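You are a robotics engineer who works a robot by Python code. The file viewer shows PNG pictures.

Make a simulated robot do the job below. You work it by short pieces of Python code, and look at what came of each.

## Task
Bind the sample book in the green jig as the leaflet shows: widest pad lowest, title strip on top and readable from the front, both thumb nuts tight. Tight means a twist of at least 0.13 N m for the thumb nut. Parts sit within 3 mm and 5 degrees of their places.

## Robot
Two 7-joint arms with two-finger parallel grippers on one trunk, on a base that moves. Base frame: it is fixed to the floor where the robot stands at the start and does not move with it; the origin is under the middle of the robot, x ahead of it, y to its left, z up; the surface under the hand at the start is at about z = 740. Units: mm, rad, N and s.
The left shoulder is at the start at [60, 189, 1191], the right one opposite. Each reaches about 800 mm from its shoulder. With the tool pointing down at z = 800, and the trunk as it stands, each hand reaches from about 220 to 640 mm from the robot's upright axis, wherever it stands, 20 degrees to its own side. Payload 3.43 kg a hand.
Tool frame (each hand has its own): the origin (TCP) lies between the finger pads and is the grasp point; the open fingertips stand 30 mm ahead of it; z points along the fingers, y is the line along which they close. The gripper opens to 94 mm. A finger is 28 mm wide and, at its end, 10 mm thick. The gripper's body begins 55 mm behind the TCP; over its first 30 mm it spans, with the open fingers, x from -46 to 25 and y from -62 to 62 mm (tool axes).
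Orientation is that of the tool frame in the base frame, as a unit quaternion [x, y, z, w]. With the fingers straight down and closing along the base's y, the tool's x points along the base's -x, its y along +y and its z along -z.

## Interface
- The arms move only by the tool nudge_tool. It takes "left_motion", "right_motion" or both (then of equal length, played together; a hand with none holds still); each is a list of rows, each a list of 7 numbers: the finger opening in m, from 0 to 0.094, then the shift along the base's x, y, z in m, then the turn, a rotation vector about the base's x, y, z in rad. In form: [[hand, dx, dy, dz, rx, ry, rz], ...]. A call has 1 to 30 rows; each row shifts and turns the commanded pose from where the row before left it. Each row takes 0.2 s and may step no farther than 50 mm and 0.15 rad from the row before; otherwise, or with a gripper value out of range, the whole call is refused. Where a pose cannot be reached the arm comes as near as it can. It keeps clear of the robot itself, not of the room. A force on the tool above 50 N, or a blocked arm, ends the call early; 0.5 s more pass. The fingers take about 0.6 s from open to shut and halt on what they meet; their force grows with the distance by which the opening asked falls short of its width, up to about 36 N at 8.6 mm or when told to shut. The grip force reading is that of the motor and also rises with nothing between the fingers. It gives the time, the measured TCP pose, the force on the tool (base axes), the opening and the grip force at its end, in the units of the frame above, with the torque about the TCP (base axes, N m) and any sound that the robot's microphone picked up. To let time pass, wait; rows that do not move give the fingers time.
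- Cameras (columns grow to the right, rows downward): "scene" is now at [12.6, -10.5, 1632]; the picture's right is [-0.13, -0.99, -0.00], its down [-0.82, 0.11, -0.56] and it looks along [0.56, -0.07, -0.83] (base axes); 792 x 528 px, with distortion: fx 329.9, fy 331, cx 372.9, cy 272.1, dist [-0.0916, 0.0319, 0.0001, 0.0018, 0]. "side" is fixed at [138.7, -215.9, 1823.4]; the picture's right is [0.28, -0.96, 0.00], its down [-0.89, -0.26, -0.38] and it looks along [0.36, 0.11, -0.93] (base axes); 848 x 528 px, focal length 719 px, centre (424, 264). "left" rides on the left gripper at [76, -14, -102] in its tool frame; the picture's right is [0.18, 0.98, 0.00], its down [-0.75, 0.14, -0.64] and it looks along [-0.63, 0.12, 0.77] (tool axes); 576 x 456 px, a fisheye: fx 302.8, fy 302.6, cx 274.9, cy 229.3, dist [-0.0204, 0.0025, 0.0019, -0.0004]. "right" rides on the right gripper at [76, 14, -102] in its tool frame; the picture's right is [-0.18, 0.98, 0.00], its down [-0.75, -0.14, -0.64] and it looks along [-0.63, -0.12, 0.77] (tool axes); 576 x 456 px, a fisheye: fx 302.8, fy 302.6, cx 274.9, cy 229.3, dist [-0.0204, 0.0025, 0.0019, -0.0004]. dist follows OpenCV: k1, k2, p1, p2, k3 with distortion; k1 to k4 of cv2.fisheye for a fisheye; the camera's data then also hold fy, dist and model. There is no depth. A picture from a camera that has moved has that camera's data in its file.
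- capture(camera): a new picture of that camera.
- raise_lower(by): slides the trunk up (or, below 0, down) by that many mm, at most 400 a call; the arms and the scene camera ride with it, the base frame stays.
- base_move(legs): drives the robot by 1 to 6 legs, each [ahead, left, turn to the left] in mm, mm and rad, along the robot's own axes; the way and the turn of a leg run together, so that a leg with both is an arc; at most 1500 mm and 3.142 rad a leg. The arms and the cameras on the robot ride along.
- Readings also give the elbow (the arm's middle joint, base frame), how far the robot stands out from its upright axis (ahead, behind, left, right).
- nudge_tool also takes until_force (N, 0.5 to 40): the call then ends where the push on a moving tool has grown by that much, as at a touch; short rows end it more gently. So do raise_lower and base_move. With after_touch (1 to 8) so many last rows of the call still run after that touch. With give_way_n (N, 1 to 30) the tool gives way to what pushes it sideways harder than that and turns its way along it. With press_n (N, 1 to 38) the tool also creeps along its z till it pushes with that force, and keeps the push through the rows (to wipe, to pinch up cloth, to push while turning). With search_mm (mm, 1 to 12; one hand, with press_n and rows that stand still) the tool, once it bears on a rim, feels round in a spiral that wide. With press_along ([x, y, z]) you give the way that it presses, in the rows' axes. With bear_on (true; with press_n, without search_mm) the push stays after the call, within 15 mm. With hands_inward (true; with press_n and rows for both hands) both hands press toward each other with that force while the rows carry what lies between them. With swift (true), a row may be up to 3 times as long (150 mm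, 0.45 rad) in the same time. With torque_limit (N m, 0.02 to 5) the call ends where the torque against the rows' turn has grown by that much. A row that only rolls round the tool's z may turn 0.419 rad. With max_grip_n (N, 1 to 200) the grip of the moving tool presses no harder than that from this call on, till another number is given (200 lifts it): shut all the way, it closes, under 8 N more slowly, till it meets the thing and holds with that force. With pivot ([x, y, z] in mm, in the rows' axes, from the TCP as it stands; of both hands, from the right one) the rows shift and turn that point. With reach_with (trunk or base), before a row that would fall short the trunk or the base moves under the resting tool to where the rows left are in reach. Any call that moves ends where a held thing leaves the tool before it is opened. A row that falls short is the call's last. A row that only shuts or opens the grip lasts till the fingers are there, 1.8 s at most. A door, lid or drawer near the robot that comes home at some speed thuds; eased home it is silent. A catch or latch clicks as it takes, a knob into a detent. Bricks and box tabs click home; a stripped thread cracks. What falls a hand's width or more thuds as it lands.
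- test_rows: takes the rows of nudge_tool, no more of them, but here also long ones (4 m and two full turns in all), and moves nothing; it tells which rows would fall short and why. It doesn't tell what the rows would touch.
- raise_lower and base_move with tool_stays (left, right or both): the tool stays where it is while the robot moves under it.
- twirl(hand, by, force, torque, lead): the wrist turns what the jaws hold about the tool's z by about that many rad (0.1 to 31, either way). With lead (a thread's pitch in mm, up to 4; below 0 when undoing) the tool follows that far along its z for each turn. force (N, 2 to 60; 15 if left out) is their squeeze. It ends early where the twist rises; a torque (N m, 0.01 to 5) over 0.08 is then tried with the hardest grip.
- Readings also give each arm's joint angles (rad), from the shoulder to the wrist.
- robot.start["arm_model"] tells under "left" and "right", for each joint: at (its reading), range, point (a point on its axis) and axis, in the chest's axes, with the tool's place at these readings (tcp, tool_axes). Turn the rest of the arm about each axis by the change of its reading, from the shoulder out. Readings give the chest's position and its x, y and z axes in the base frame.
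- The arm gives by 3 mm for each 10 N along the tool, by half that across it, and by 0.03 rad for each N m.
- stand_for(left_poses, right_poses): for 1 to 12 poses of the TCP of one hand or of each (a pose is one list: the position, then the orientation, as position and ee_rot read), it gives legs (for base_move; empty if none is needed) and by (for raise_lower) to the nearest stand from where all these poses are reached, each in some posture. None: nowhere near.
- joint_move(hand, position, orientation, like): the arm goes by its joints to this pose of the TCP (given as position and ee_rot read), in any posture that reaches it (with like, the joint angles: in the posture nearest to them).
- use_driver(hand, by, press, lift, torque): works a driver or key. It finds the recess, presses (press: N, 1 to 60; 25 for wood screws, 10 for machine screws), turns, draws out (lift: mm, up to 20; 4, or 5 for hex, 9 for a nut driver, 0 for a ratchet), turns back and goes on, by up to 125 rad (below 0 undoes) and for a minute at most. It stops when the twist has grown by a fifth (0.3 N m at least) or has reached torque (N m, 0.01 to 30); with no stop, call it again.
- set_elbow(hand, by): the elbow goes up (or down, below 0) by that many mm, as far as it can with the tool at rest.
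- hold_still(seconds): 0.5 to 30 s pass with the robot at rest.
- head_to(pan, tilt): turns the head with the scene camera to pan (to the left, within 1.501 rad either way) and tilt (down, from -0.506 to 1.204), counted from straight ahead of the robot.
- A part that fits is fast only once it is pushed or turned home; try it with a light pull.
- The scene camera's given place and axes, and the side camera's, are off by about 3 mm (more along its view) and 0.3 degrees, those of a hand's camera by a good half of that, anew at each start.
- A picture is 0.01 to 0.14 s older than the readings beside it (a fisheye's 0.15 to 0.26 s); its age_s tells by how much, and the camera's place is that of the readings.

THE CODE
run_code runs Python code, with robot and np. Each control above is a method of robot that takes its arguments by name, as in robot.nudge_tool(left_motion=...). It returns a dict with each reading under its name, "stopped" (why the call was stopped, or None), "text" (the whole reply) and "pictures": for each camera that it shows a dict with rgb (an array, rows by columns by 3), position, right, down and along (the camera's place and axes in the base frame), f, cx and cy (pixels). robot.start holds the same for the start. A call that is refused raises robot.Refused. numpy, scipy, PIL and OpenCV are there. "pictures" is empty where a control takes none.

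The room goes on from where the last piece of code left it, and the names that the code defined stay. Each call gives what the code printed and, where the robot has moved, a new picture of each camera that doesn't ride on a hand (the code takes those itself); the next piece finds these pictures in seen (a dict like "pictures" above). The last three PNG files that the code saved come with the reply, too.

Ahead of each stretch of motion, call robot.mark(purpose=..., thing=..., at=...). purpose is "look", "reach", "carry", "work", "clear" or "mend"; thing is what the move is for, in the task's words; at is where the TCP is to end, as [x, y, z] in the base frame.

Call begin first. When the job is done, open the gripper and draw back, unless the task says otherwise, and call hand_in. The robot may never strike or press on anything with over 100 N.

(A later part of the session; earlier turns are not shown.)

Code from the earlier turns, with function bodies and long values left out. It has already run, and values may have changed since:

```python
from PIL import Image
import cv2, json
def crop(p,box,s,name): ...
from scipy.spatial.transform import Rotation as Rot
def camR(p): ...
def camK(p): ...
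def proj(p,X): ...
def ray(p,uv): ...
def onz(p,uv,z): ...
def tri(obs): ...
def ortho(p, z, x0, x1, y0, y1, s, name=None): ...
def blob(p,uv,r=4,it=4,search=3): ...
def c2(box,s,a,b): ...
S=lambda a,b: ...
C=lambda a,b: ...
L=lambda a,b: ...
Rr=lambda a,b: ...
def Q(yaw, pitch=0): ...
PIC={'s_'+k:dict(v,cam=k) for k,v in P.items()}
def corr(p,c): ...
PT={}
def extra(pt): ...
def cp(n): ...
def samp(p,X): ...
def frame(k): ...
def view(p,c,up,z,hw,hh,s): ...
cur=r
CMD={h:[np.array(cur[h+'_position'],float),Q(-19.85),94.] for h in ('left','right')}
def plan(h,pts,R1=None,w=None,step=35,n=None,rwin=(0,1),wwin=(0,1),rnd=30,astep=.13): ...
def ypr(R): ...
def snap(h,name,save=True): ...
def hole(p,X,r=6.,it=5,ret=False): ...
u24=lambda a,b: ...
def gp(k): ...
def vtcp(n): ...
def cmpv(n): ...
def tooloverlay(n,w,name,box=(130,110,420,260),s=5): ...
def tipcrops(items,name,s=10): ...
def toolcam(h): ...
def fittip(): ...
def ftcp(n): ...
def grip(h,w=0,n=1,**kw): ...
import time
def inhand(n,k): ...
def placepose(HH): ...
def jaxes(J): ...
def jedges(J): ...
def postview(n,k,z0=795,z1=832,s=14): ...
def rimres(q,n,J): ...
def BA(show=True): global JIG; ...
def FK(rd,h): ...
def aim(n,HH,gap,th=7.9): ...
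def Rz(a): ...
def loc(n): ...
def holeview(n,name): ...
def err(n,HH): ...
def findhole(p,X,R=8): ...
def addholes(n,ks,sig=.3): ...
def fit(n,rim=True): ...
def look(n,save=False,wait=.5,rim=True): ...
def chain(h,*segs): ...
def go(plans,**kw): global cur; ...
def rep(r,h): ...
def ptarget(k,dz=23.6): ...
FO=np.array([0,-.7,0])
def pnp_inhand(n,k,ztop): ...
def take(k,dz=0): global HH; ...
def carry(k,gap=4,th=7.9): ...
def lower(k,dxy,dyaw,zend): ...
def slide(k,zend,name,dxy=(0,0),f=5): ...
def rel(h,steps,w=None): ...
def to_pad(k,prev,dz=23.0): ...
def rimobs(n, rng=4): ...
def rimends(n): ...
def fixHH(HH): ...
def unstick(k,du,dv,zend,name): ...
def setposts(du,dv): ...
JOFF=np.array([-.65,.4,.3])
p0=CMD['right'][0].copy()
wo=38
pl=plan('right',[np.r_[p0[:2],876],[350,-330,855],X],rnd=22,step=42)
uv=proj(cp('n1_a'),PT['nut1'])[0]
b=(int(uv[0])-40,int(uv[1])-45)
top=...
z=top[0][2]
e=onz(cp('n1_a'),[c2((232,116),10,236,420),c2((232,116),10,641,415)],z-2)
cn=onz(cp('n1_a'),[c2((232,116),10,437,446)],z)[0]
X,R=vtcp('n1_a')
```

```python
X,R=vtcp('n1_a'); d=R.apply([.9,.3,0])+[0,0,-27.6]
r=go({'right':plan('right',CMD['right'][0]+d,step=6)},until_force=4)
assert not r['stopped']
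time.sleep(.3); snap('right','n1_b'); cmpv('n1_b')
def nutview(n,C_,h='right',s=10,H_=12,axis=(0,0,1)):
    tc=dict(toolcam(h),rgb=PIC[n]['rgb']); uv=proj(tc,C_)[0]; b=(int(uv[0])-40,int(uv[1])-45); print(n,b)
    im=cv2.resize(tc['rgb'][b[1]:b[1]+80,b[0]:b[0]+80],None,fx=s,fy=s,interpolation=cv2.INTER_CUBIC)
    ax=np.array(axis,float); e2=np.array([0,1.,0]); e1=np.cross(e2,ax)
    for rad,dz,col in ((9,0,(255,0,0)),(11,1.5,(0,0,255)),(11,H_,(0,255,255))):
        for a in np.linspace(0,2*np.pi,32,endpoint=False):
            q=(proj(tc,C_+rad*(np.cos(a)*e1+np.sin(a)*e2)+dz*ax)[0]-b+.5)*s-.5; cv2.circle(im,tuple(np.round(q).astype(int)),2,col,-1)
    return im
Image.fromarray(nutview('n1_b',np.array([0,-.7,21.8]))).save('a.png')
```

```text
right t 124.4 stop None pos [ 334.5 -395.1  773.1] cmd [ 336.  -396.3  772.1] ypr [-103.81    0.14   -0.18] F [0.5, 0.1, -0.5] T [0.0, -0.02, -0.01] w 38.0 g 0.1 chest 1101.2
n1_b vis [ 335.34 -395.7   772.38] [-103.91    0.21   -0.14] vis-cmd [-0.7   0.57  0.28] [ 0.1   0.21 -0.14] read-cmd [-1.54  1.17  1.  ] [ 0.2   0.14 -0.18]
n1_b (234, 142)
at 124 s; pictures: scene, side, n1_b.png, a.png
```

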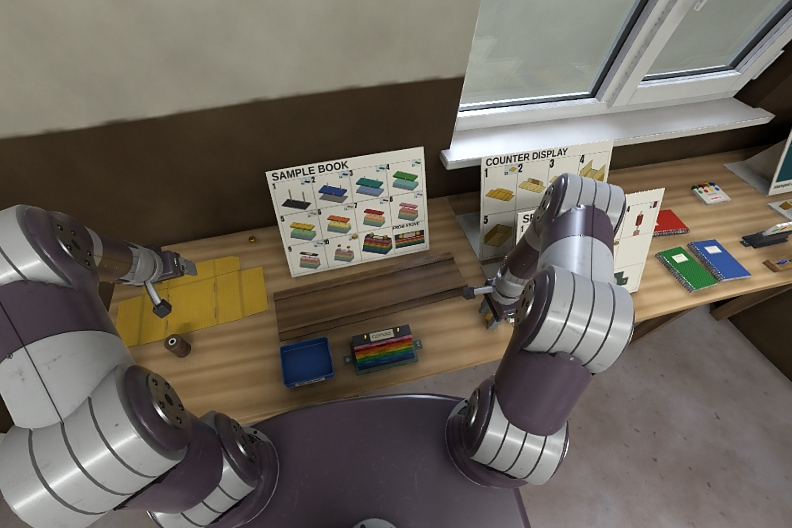

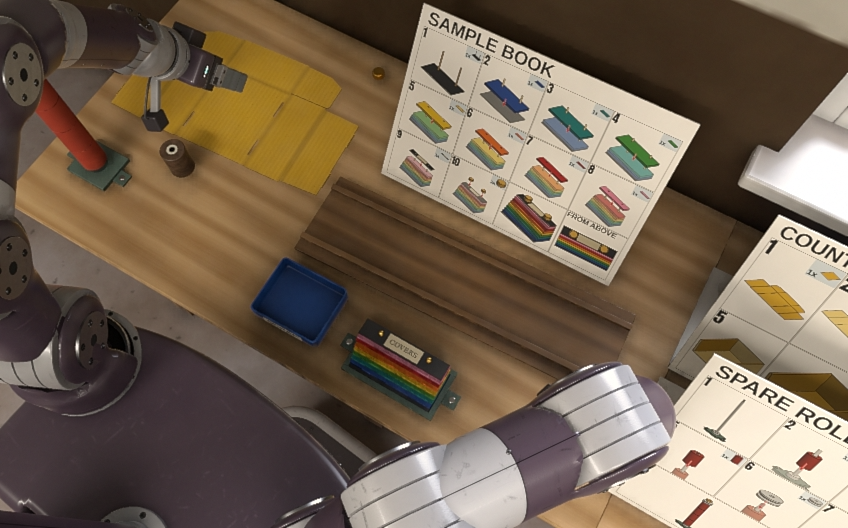

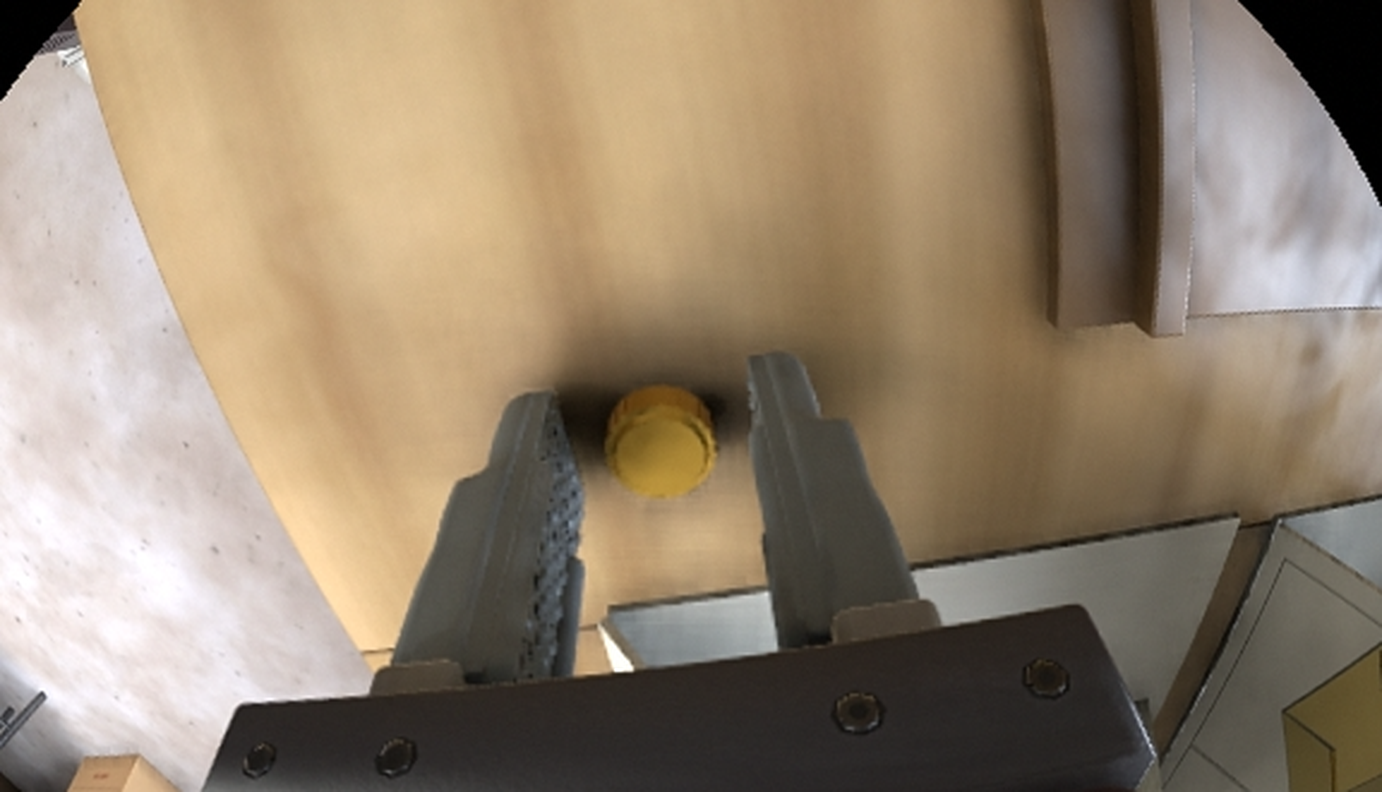

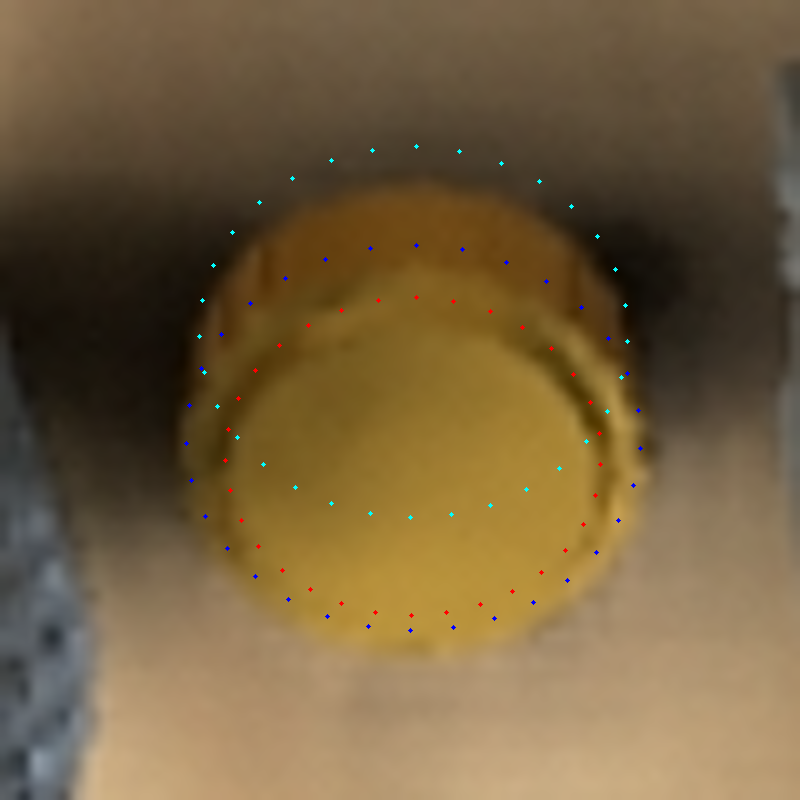

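```python
go({'right':([[0,0,0,.001,0,0,0]],[CMD['right'][0]+[0,0,1],CMD['right'][1],0])})
time.sleep(.3); snap('right','n1_g',False); cmpv('n1_g')
NC=np.array([-.35,-.7,21.1]); im1=nutview('n1_g',NC)
assert 18<cur['right_width']<24
setposts(-.45,0.0)
p0=CMD['right'][0].copy(); R=CMD['right'][1]; X=PT['PR']-R.apply(NC)+[0,0,2.5+12+14]-np.array([-1.,.6,.5])
pl=plan('right',[p0+[0,4,30],p0+[15,80,105],X+[0,0,6]],step=42,rnd=25); pl=(pl[0]+[[0,0,0,-.006,0,0,0]],[X,R,0]); print(X,robot.test_rows(right_motion=pl[0])['text'])
robot.mark(purpose='carry',thing='thumb nut',at=[float(X[0]),float(X[1]),848])
go({'right':pl}); look('n1_j',True)
Image.fromarray(np.hstack([im1,nutview('n1_j',NC)])).save('a.png')
Image.fromarray(np.hstack([postview('n1_j',k) for k in ('PL','PR')])).save('b.png')
```

```text
right t 125.2 stop None pos [ 335.4 -396.4  773.4] cmd [ 336.  -396.3  773.1] ypr [-103.72    0.14   -0.18] F [0.5, 0.9, -0.3] T [0.02, -0.01, 0.02] w 21.2 g 15.8 chest 1101.2
n1_g vis [ 334.77 -396.55  772.46] [-103.88    0.27   -0.33] vis-cmd [-1.27 -0.28 -0.64] [ 0.13  0.27 -0.33] read-cmd [-0.64 -0.13  0.3 ] [ 0.29  0.14 -0.18]
n1_g (234, 144)
[ 394.37  -146.561  867.46 ] every row is in reach
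right t 127.5 stop None pos [ 392.5 -146.4  867. ] cmd [ 394.4 -146.6  867.5] ypr [-103.9     0.09    0.07] F [0.3, 0.3, -0.6] T [-0.03, 0.0, -0.01] w 21.1 g 21.7 chest 1101.1
n1_j 0 holes, rim [39, 49, 0, 0] n1_j loc [ 0.18   1.537 -2.209] [ 1.055 -1.719  3.911] rms 0.48
n1_j vis [ 394.26 -145.69  869.51] [-103.68    0.03   -0.17] vis-cmd [-0.11  0.87  2.05] [ 0.33  0.03 -0.17] read-cmd [-1.87  0.16 -0.46] [0.11 0.09 0.07]
n1_j (234, 144)
n1_j PL (np.int64(227), np.int64(4))
n1_j PR (np.int64(258), np.int64(146))
at 128 s; pictures: scene, side, n1_j.png, a.png, b.png
```

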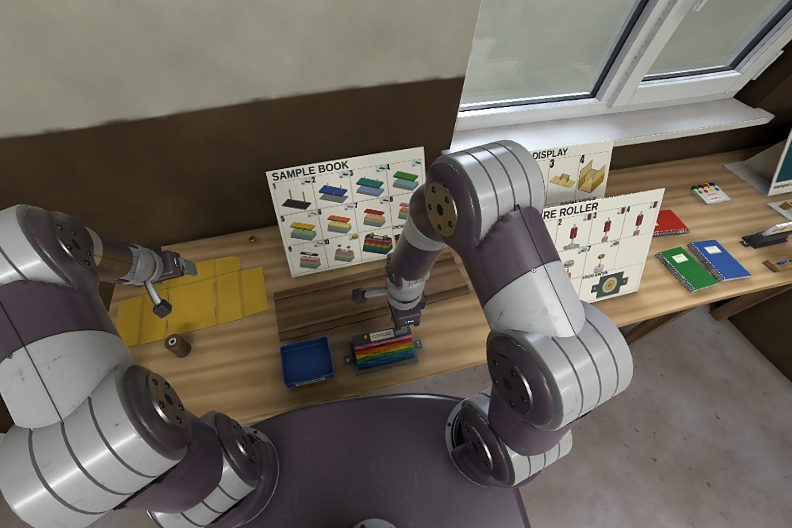

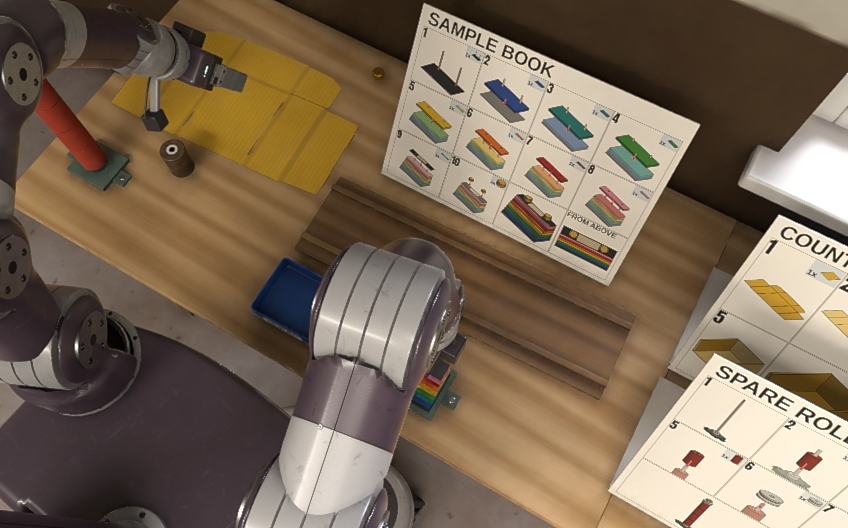

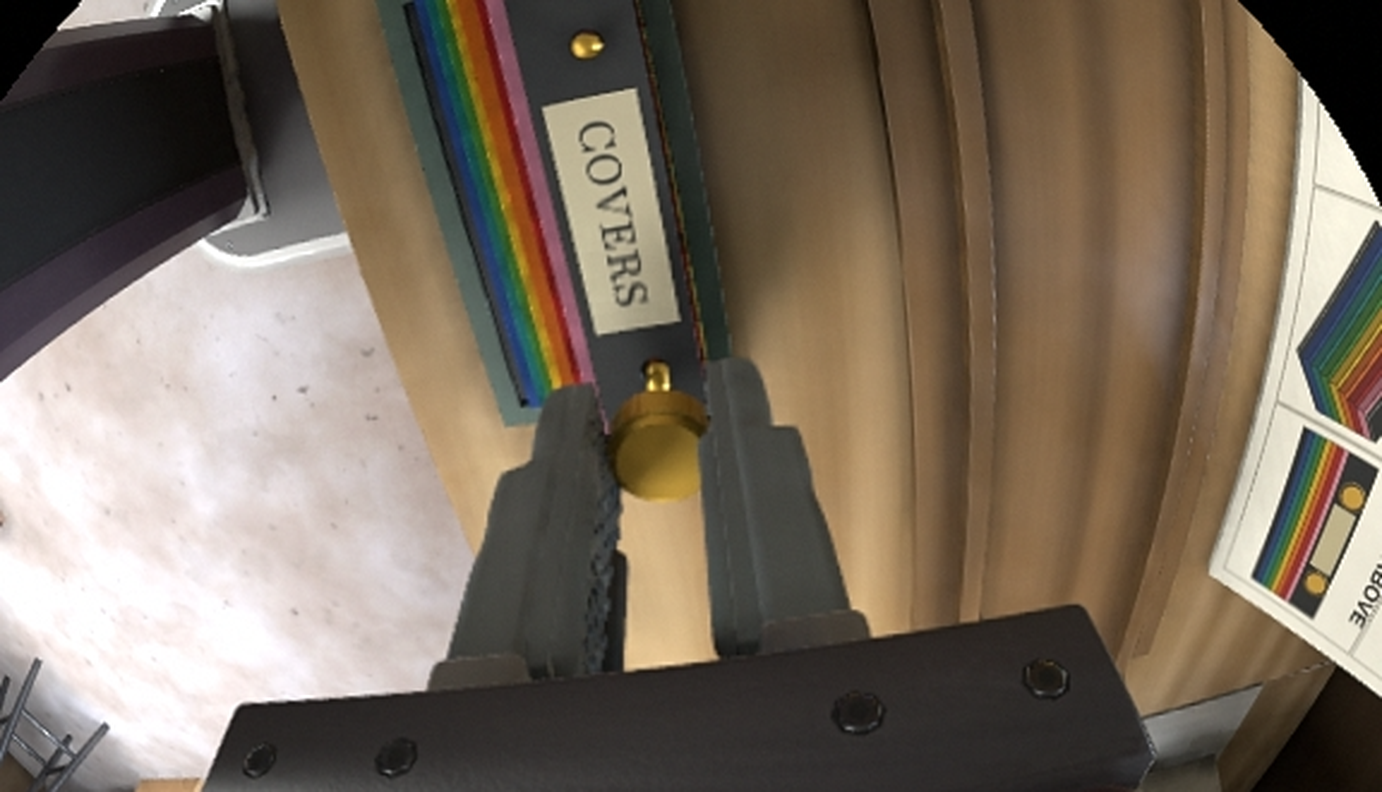

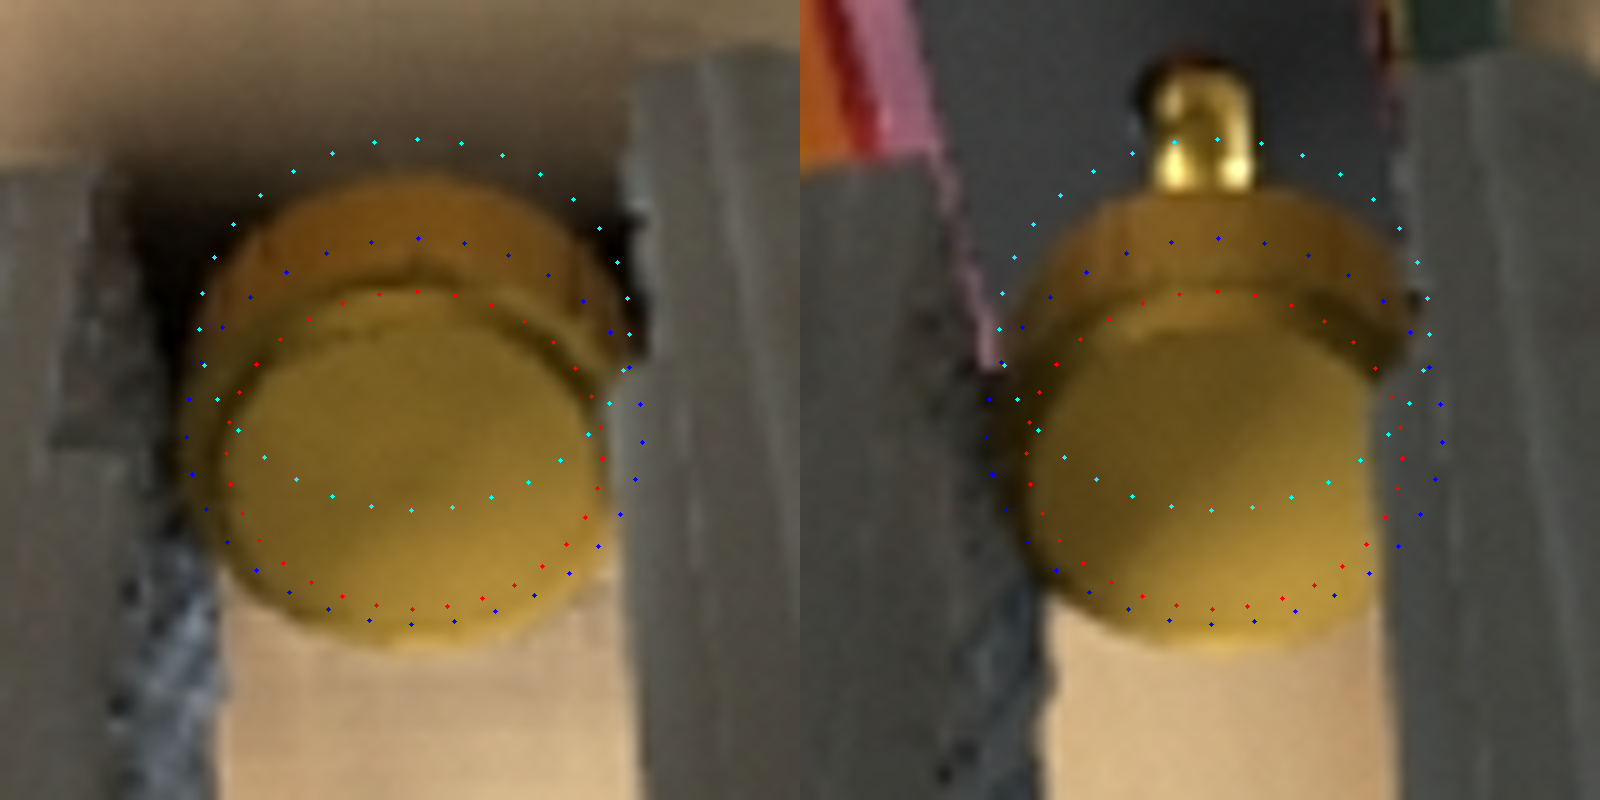

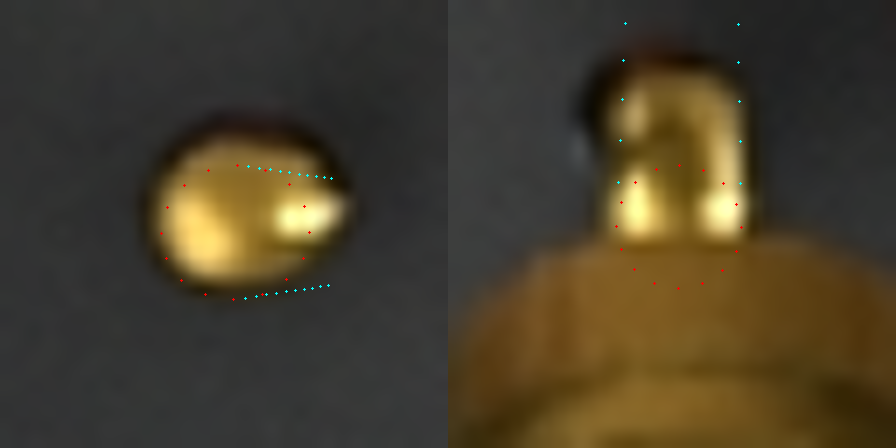

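```python
NC=np.array([-1.25,-.75,19.7]); X,R=vtcp('n1_j'); c,u,v=frame('jig')
d=PT['PR']-.5*u-(X+R.apply(NC+[0,0,10])); print(d,d@u,d@v)
p1=CMD['right'][0]+[d[0]+.3,d[1],-12]
r=go({'right':chain('right',dict(pts=p1,step=5),dict(pts=p1+[0,0,-14],step=1.8))},until_force=4)
look('n1_d',True,.3)
Image.fromarray(nutview('n1_d',NC)).save('a.png')
X,R=vtcp('n1_d'); d=PT['PR']-.5*u-(X+R.apply(NC+[0,0,10])); print(d,d@u,d@v,'nut top',(X+R.apply(NC))[2])
Image.fromarray(postview('n1_d','PL')).save('b.png')
```

```text
[ -0.426   1.042 -21.449] -0.9098889001368262 -0.6624233882171272
right t 130.1 stop stopped in row 11 (right hand): the force on the tool changed by as much as was asked; the commanded pose now lies on the row's line, as far along as the tool got pos [ 393.1 -145.2  847.4] cmd [ 394.2 -145.5  846.2] ypr [-103.9     0.11    0.23] F [1.2, -0.1, -0.1] T [0.0, 0.02, 0.01] w 21.1 g 21.0 chest 1101.0
n1_d 0 holes, rim [35, 49, 0, 0] n1_d loc [-0.136 -0.609  0.79 ] [ 0.772 -2.921  0.643] rms 0.39
n1_d vis [ 393.96 -143.99  846.97] [-103.78    0.09    0.17] vis-cmd [-0.29  1.53  0.77] [0.23 0.09 0.17] read-cmd [-1.14  0.32  1.2 ] [0.11 0.11 0.23]
n1_d (235, 147)
[-0.303 -0.643  1.097] 0.6972647386384567 -0.14090134659114092 nut top 827.2628107440502
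n1_d PL (np.int64(223), np.int64(7))
at 130 s; pictures: scene, side, n1_d.png, a.png, b.png
```

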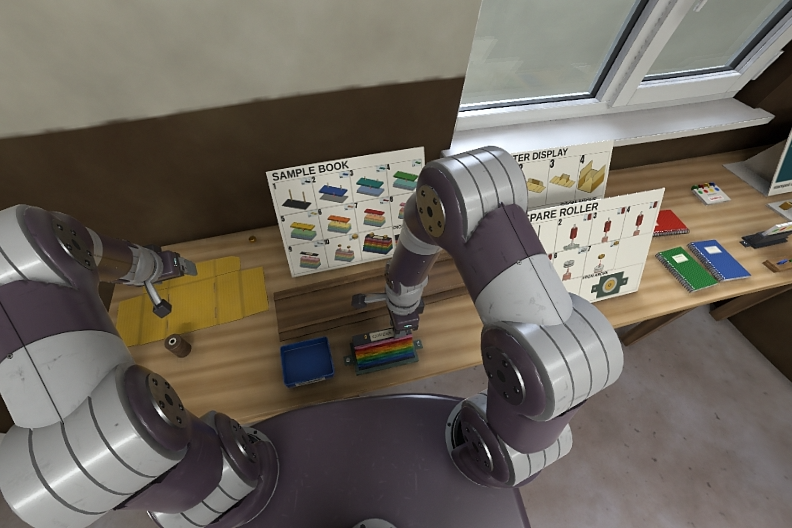

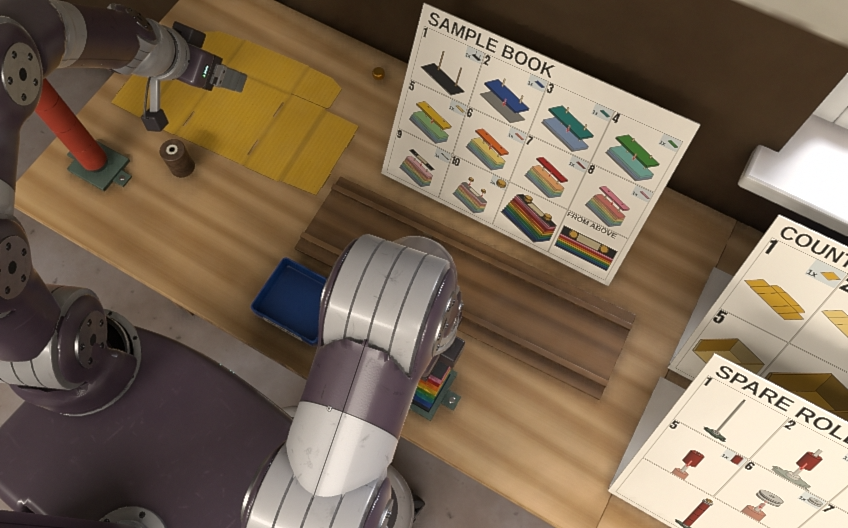

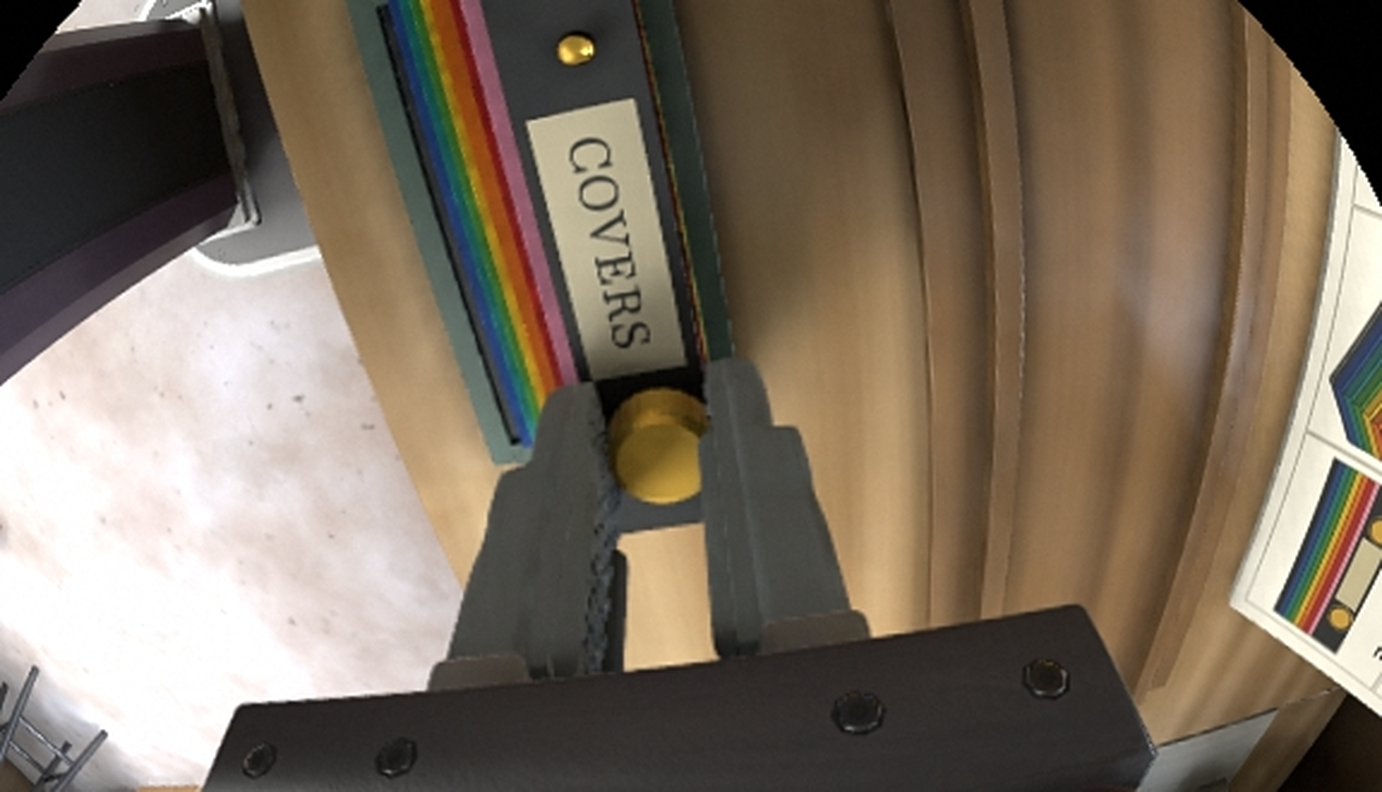

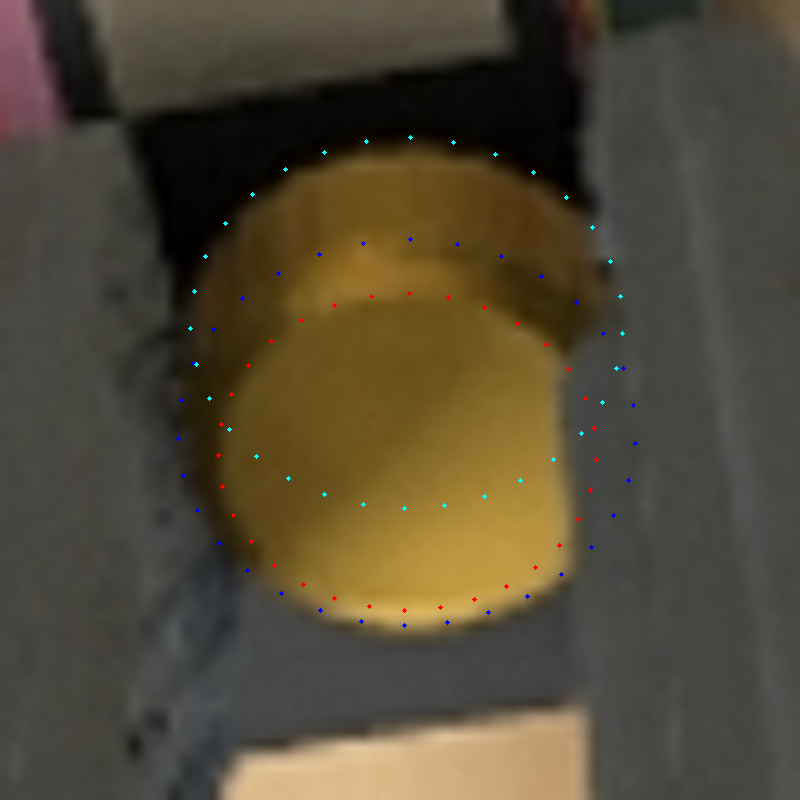

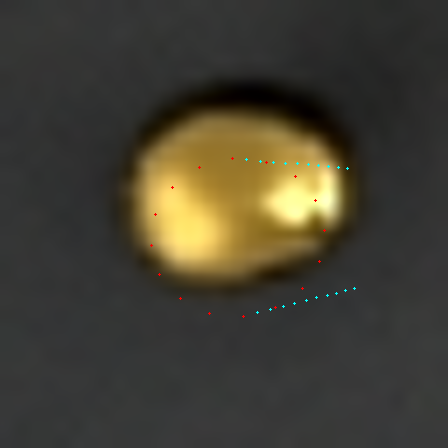

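```python
robot.mark(purpose='work',thing='thumb nut',at=[394,-147,843])
go({'right':rel('right',[(0,0,0),(1.2,0,.5)],w=30)},max_grip_n=200)
look('n1_o',False,.3); im0=nutview('n1_o',np.array([0,-.7,20.2]))
r=robot.twirl(hand='right',by=6.28,force=15,torque=.2,lead=.8); cur=r; print(r['text'])
time.sleep(.3); snap('right','n1_t')
Image.fromarray(np.hstack([im0,nutview('n1_t',np.array([0,-.7,20.2]))])).save('a.png')
```

```text
right t 131.0 stop None pos [ 393.5 -145.3  847.6] cmd [ 394.  -146.7  846.7] ypr [-103.9     0.09    0.07] F [0.2, -0.3, 0.3] T [-0.04, -0.01, 0.02] w 29.8 g 0.0 chest 1101.1
n1_o 0 holes, rim [34, 49, 0, 0] n1_o loc [-0.45  -0.461  0.702] [ 0.743 -1.864  1.88 ] rms 0.4
n1_o vis [ 393.96 -145.53  846.95] [-103.79    0.06   -0.15] vis-cmd [0.   1.15 0.25] [ 0.22  0.06 -0.15] read-cmd [-0.46  1.38  0.9 ] [0.11 0.09 0.07]
n1_o (234, 144)
time: 147.3
left_position: [688.7, 275.4, 951.3]
left_ee_rot: [0.082, 0.963, -0.022, 0.257]
left_contact_force: [-0.7, 0.4, 0.5]
left_mean force: [0.06, 0.16, 0.24]
left_torque: [0.02, -0.01, 0.0]
left_width: 70.2
left_grasp_force: 0.1
left_joint angles: [0.525, 0.105, 0.848, 1.532, 0.831, 0.236, -1.124]
left_elbow: [396.8, 257.2, 1324.9]
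right_position: [392.2, -148.3, 847.2]
right_ee_rot: [0.785, 0.619, 0.002, 0.002]
right_contact_force: [-0.7, 0.8, -0.6]
right_mean force: [0.1, -0.31, -0.05]
right_torque: [0.04, 0.01, 0.01]
right_width: 34.1
right_grasp_force: 0.0
right_joint angles: [-0.276, 0.298, 0.686, 1.962, -0.003, 0.19, 1.742]
right_elbow: [303.2, -140.5, 1314.7]
trunk travel left (down, up): [-673.0, 317.0]
robot x, y, heading: [113.5, 72.0, -0.347]
stands out: [506.0, 265.0, 439.0, 269.0]
chest position: [115.1, 71.7, 1101.1]
chest axes: [[0.9408, -0.339, -0.0013], [0.339, 0.9408, -0.0007], [0.0015, 0.0003, 1.0]]
head pan, tilt: [-0.127, 0.974]
fingers rolled: 6.283
strokes: 3
n1_t (234, 144)
at 147 s; pictures: scene, side, n1_t.png, a.png
```

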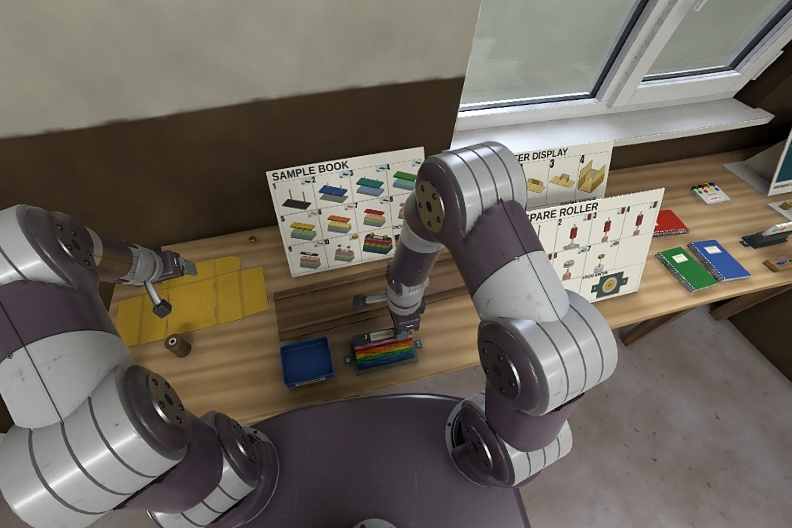

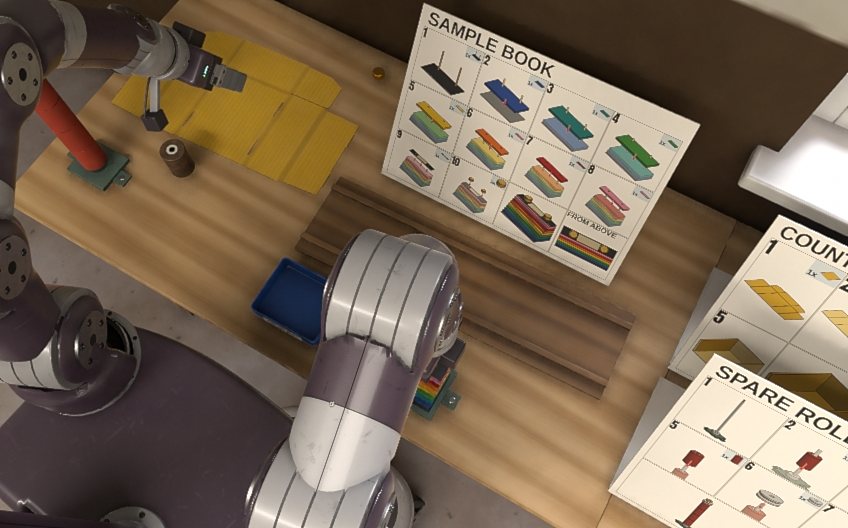

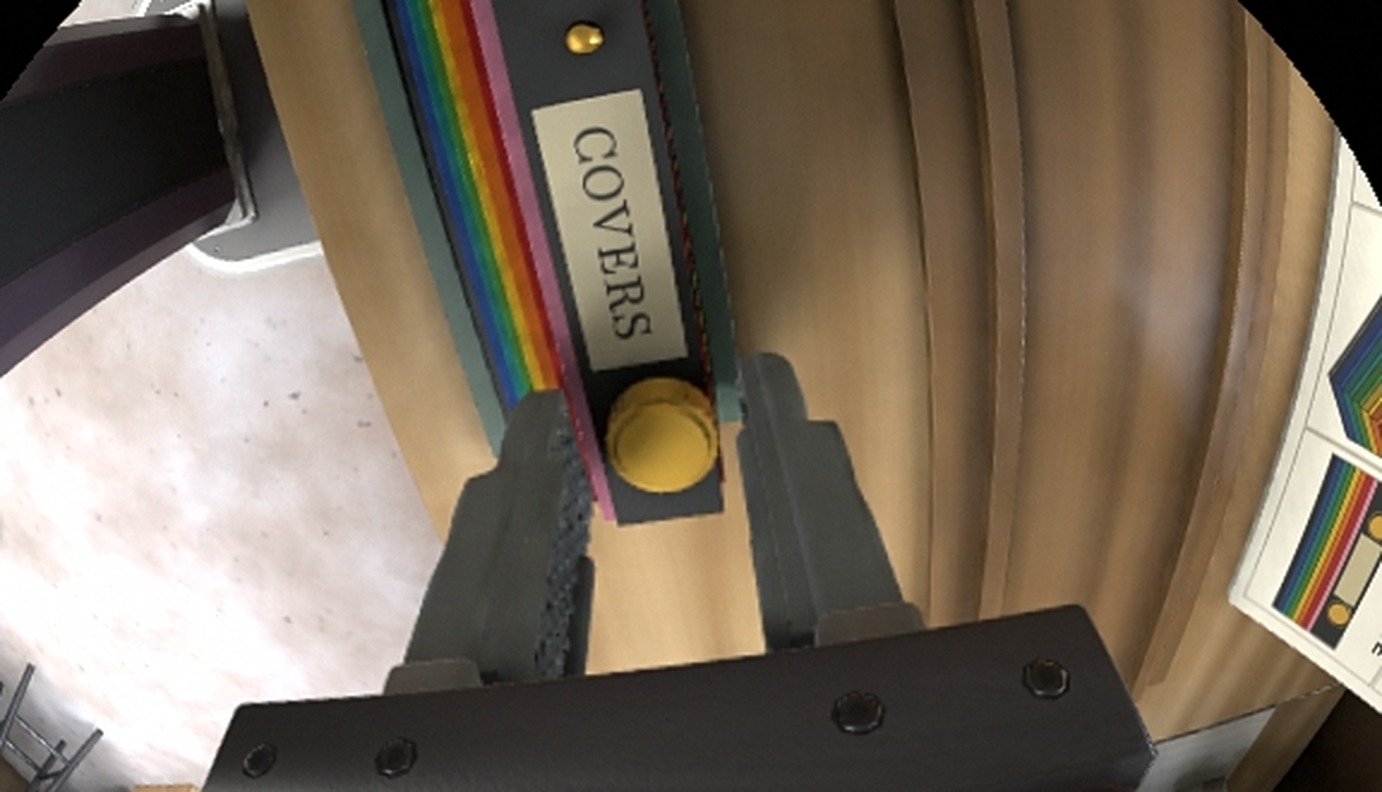

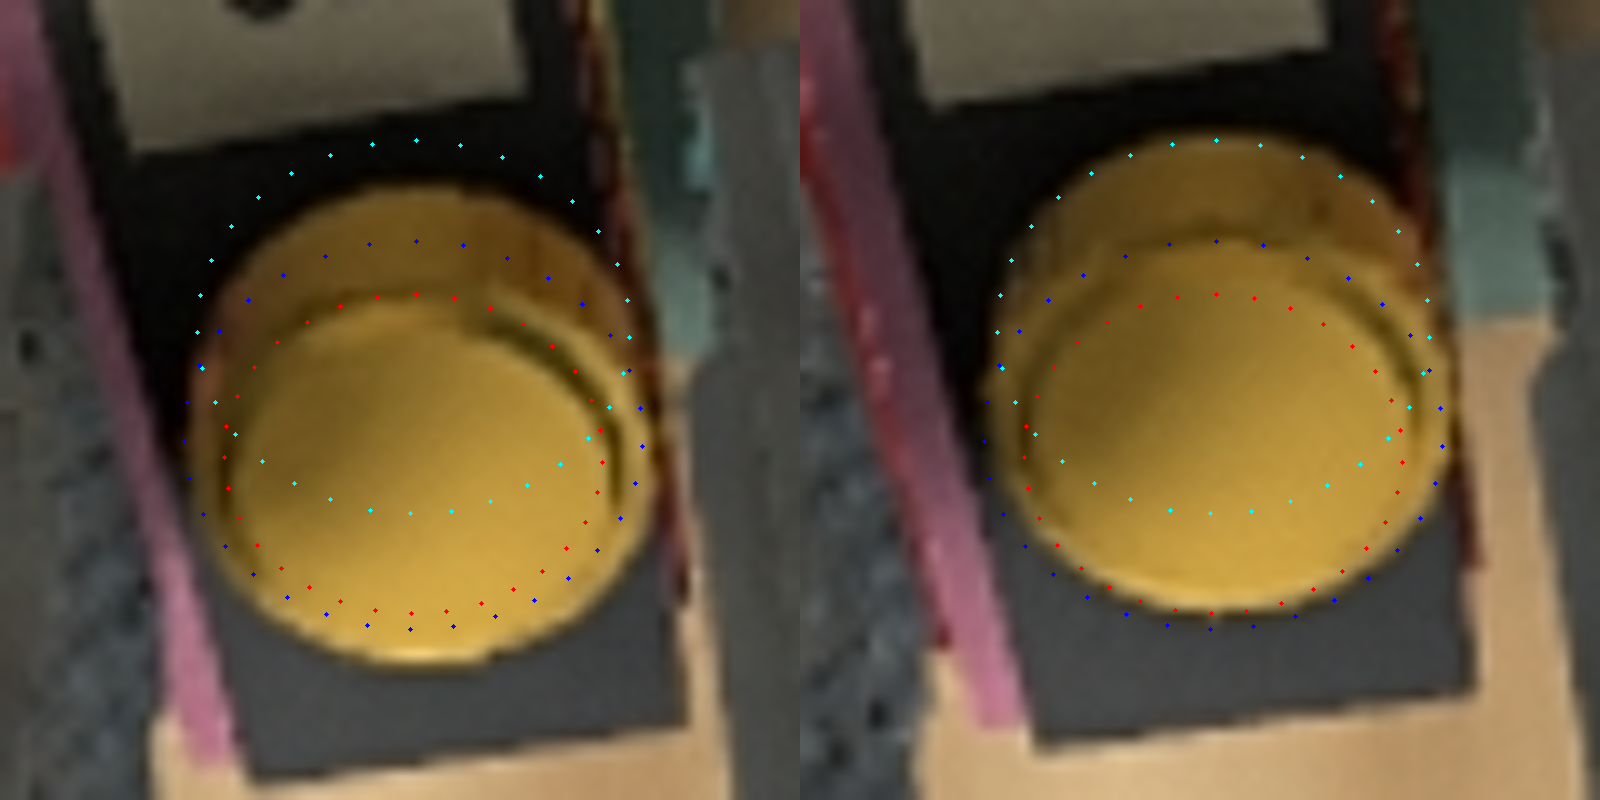

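```python
def tw(h,by,name,**kw):
    global cur
    r=robot.twirl(hand=h,by=by,**kw); cur=r; rep(r,h); time.sleep(.3); snap(h,name); return r
tw('right',31,'n1_t2',force=15,torque=.2,lead=.8)
Image.fromarray(np.hstack([nutview(n,np.array([0,-.7,20.2])) for n in ('n1_t','n1_t2')])).save('a.png')
```

```text
right t 212.9 stop the twist at the wrist rose to the torque asked for pos [ 392.7 -146.7  847.7] cmd [ 394.  -146.7  846.7] ypr [-29.18  -0.7   -0.41] F [0.4, 0.5, 0.0] T [-0.02, 0.04, 0.01] w 31.2 g 0.1 chest 1101.1
   >> fingers rolled: 21.764
   >> strokes: 11
n1_t (234, 144)
n1_t2 (234, 144)
at 213 s; pictures: scene, side, n1_t2.png, a.png
```

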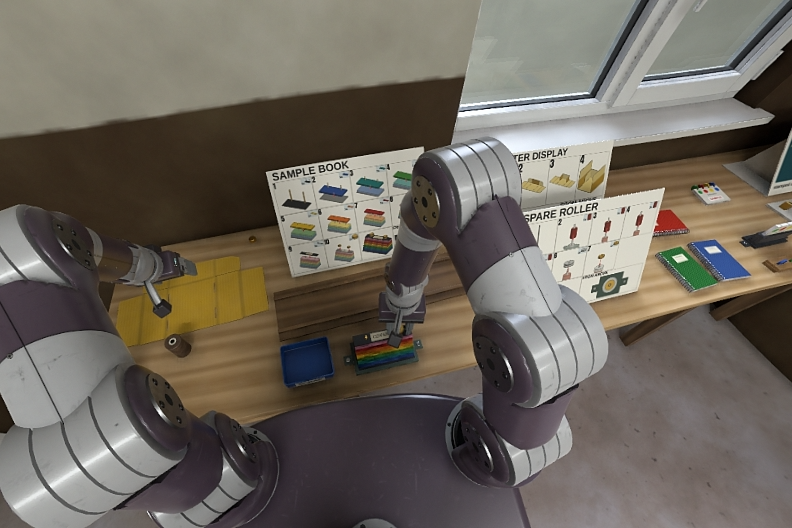

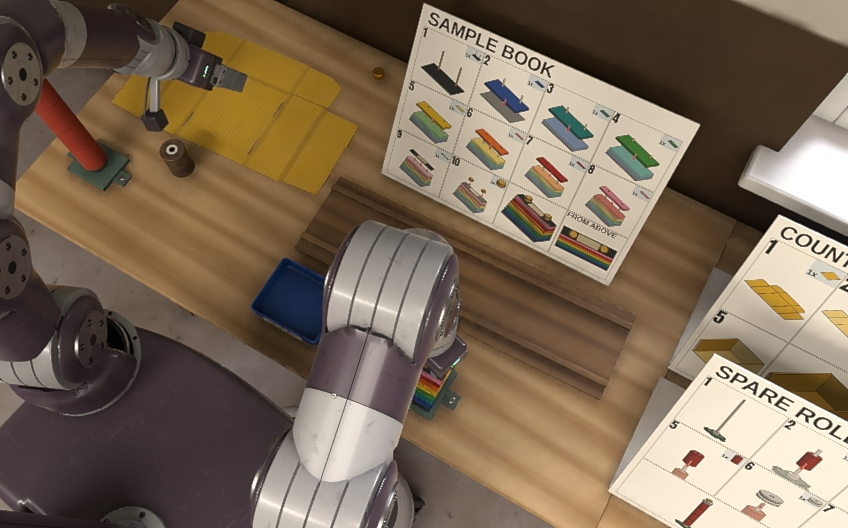

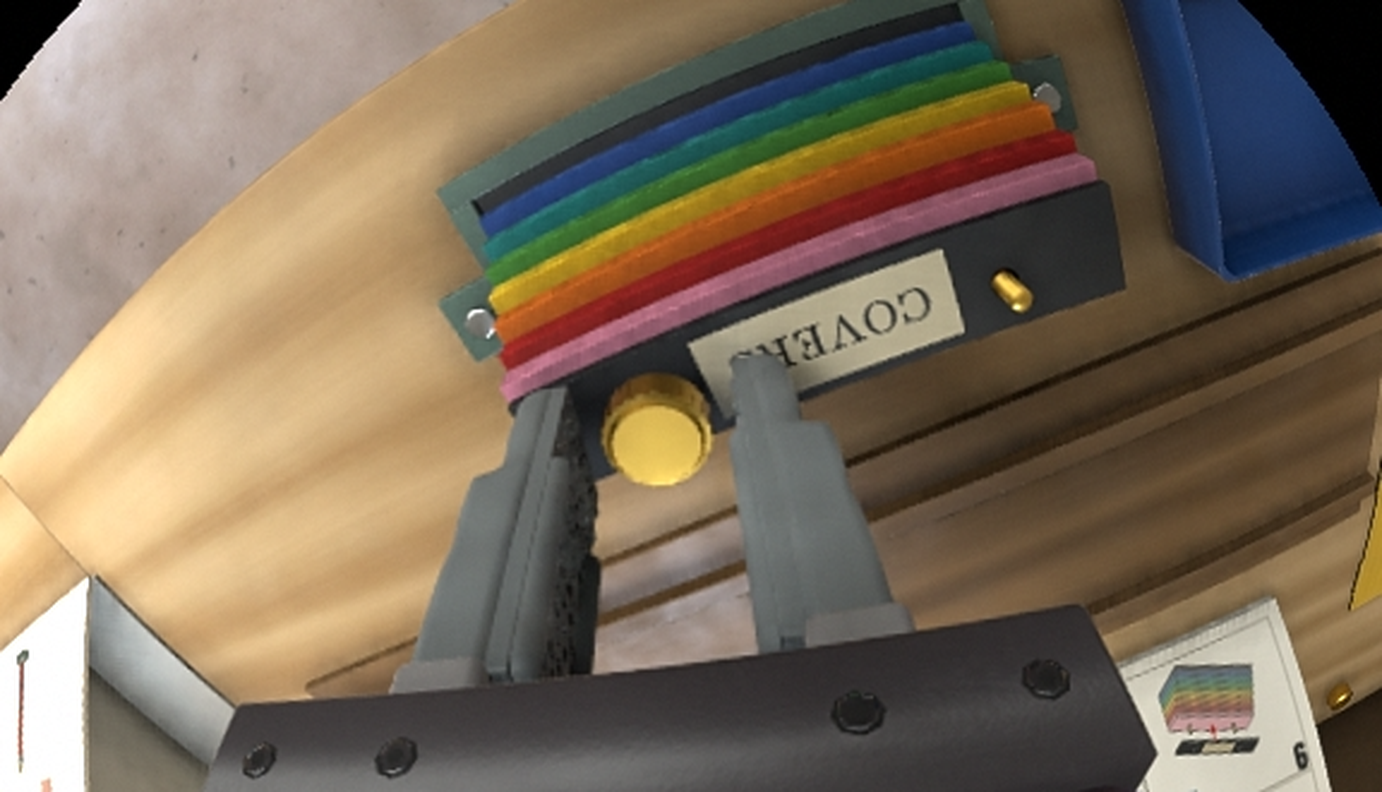

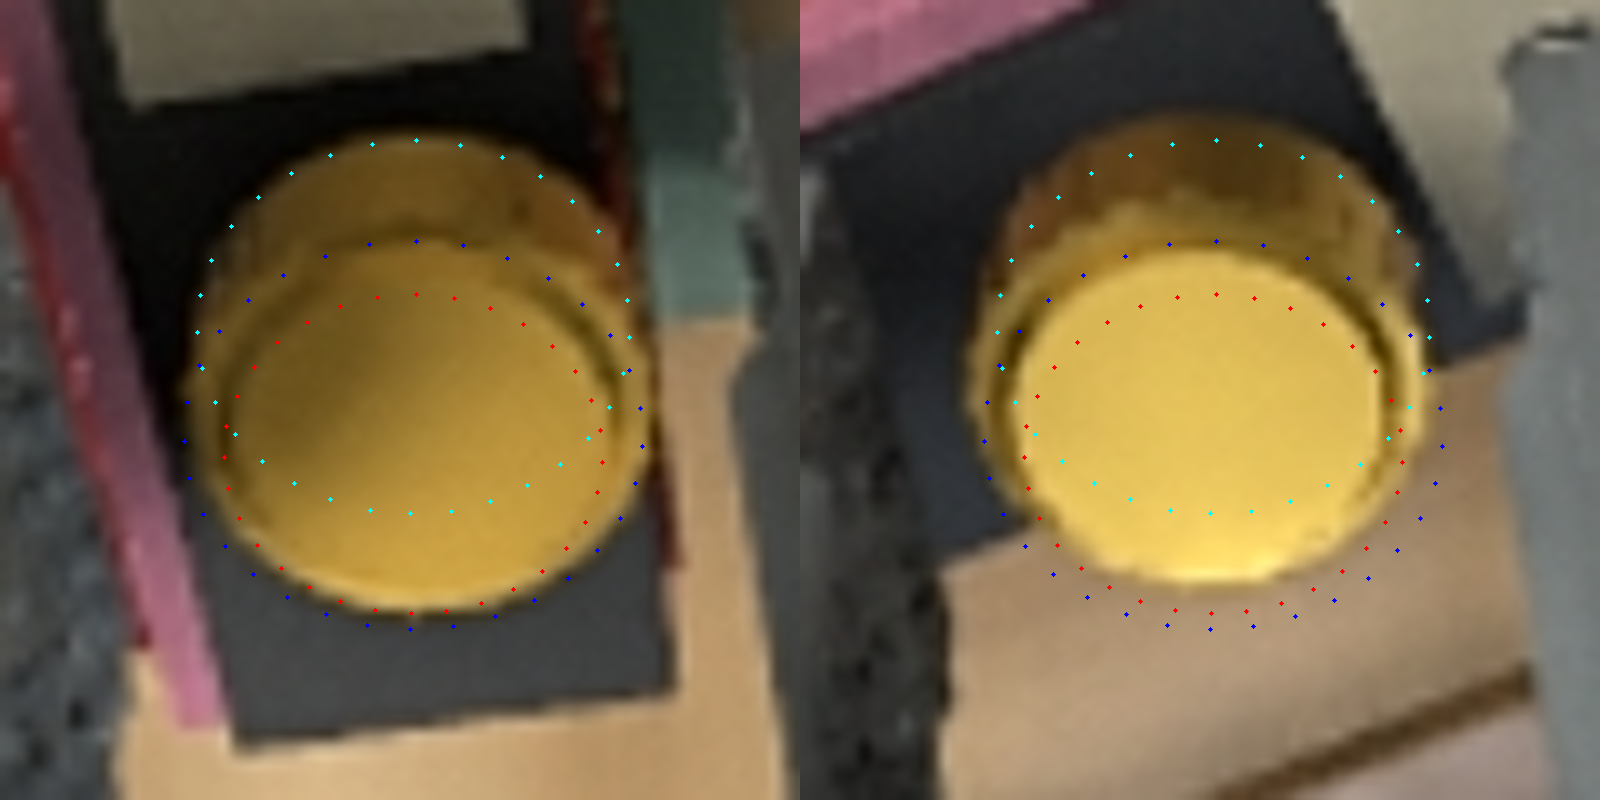

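```python
CMD['right']=[np.array(cur['right_position'])-[-1,.4,1],Rot.from_quat(cur['right_ee_rot']),31.2]
EOBS_bak=dict(EOBS); fit('n1_t2')
n2=tri([(cp('l1'),c2((143,113),16,328,382))),(cp('s_side'),c2((350,45),14,403,362)),(cp('b_scene'),(252,238))][:2]); print(n2)
N2=onz(cp('l1'),[c2((143,113),16,328,382)],752.4)[0]; print(N2,onz(cp('s_side'),[c2((350,45),14,403,362)],752.4))
RL=Q(-12,35); NCL=np.array([5.2,0,23.6])   # wanted top centre of the nut in the tool frame
G=N2-RL.apply(NCL); print(G,'corner',G+RL.apply([14,0,30]))
pre=G-RL.apply([0,0,30])+[0,0,10]
pl=plan('left',[[790,150,880],pre],RL,40,n=9); p0=CMD['right'][0]
pr=plan('right',[p0+[0,0,50],[400,-285,885]],Q(0),45,n=9,rwin=(.2,1),wwin=(0,.1),rnd=20)
print(robot.test_rows(left_motion=pl[0],right_motion=pr[0])['text'])
print(robot.test_rows(left_motion=pl[0]+[[.04]+list((G-pre)/1000)+[0,0,0]]+[[.04,.005,0,0,0,0,0]])['text'])
```

```text
Traceback (most recent call last):
  File "code55", line 4
    n2=tri([(cp('l1'),c2((143,113),16,328,382))),(cp('s_side'),c2((350,45),14,403,362)),(cp('b_scene'),(252,238))][:2]); print(n2)
                                               ^
SyntaxError: closing parenthesis ')' does not match opening parenthesis '['
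at 213 s; pictures: none, as the robot has not moved
```

```python
CMD['right']=[np.array(cur['right_position'])-[-1,.4,1],Rot.from_quat(cur['right_ee_rot']),31.2]
print(tri([(cp('l1'),c2((143,113),16,328,382)),(cp('s_side'),c2((350,45),14,403,362))]))
N2=onz(cp('l1'),[c2((143,113),16,328,382)],752.4)[0]; print(N2,onz(cp('s_side'),[c2((350,45),14,403,362)],752.4))
RL=Q(-12,35); NCL=np.array([5.2,0,23.6])   # wanted top centre of the nut in the tool frame
G=N2-RL.apply(NCL); print(G,'corner',G+RL.apply([14,0,30]))
pre=G-RL.apply([0,0,30])+[0,0,10]
pl=plan('left',[[790,150,880],pre],RL,40,n=9); p0=CMD['right'][0]
pr=plan('right',[p0+[0,0,50],[400,-285,885]],Q(0),45,n=9,rwin=(.2,1),wwin=(0,.1),rnd=20)
print(robot.test_rows(left_motion=pl[0],right_motion=pr[0])['text'])
print(robot.test_rows(left_motion=pl[0]+[[.04]+list((G-pre)/1000)+[0,0,0]]+[[.04,.005,0,0,0,0,0]])['text'])
```

```text
(array([895.057,  91.578, 753.542]), [np.float64(0.37283426902967315), np.float64(0.3728342690292848)])
[897.091  90.697 752.4  ] [[895.446  91.695 752.4  ]]
[888.017  92.626 774.715] corner [893.631  91.433 742.11 ]
every row is in reach
every row is in reach
at 213 s; pictures: scene, side
```

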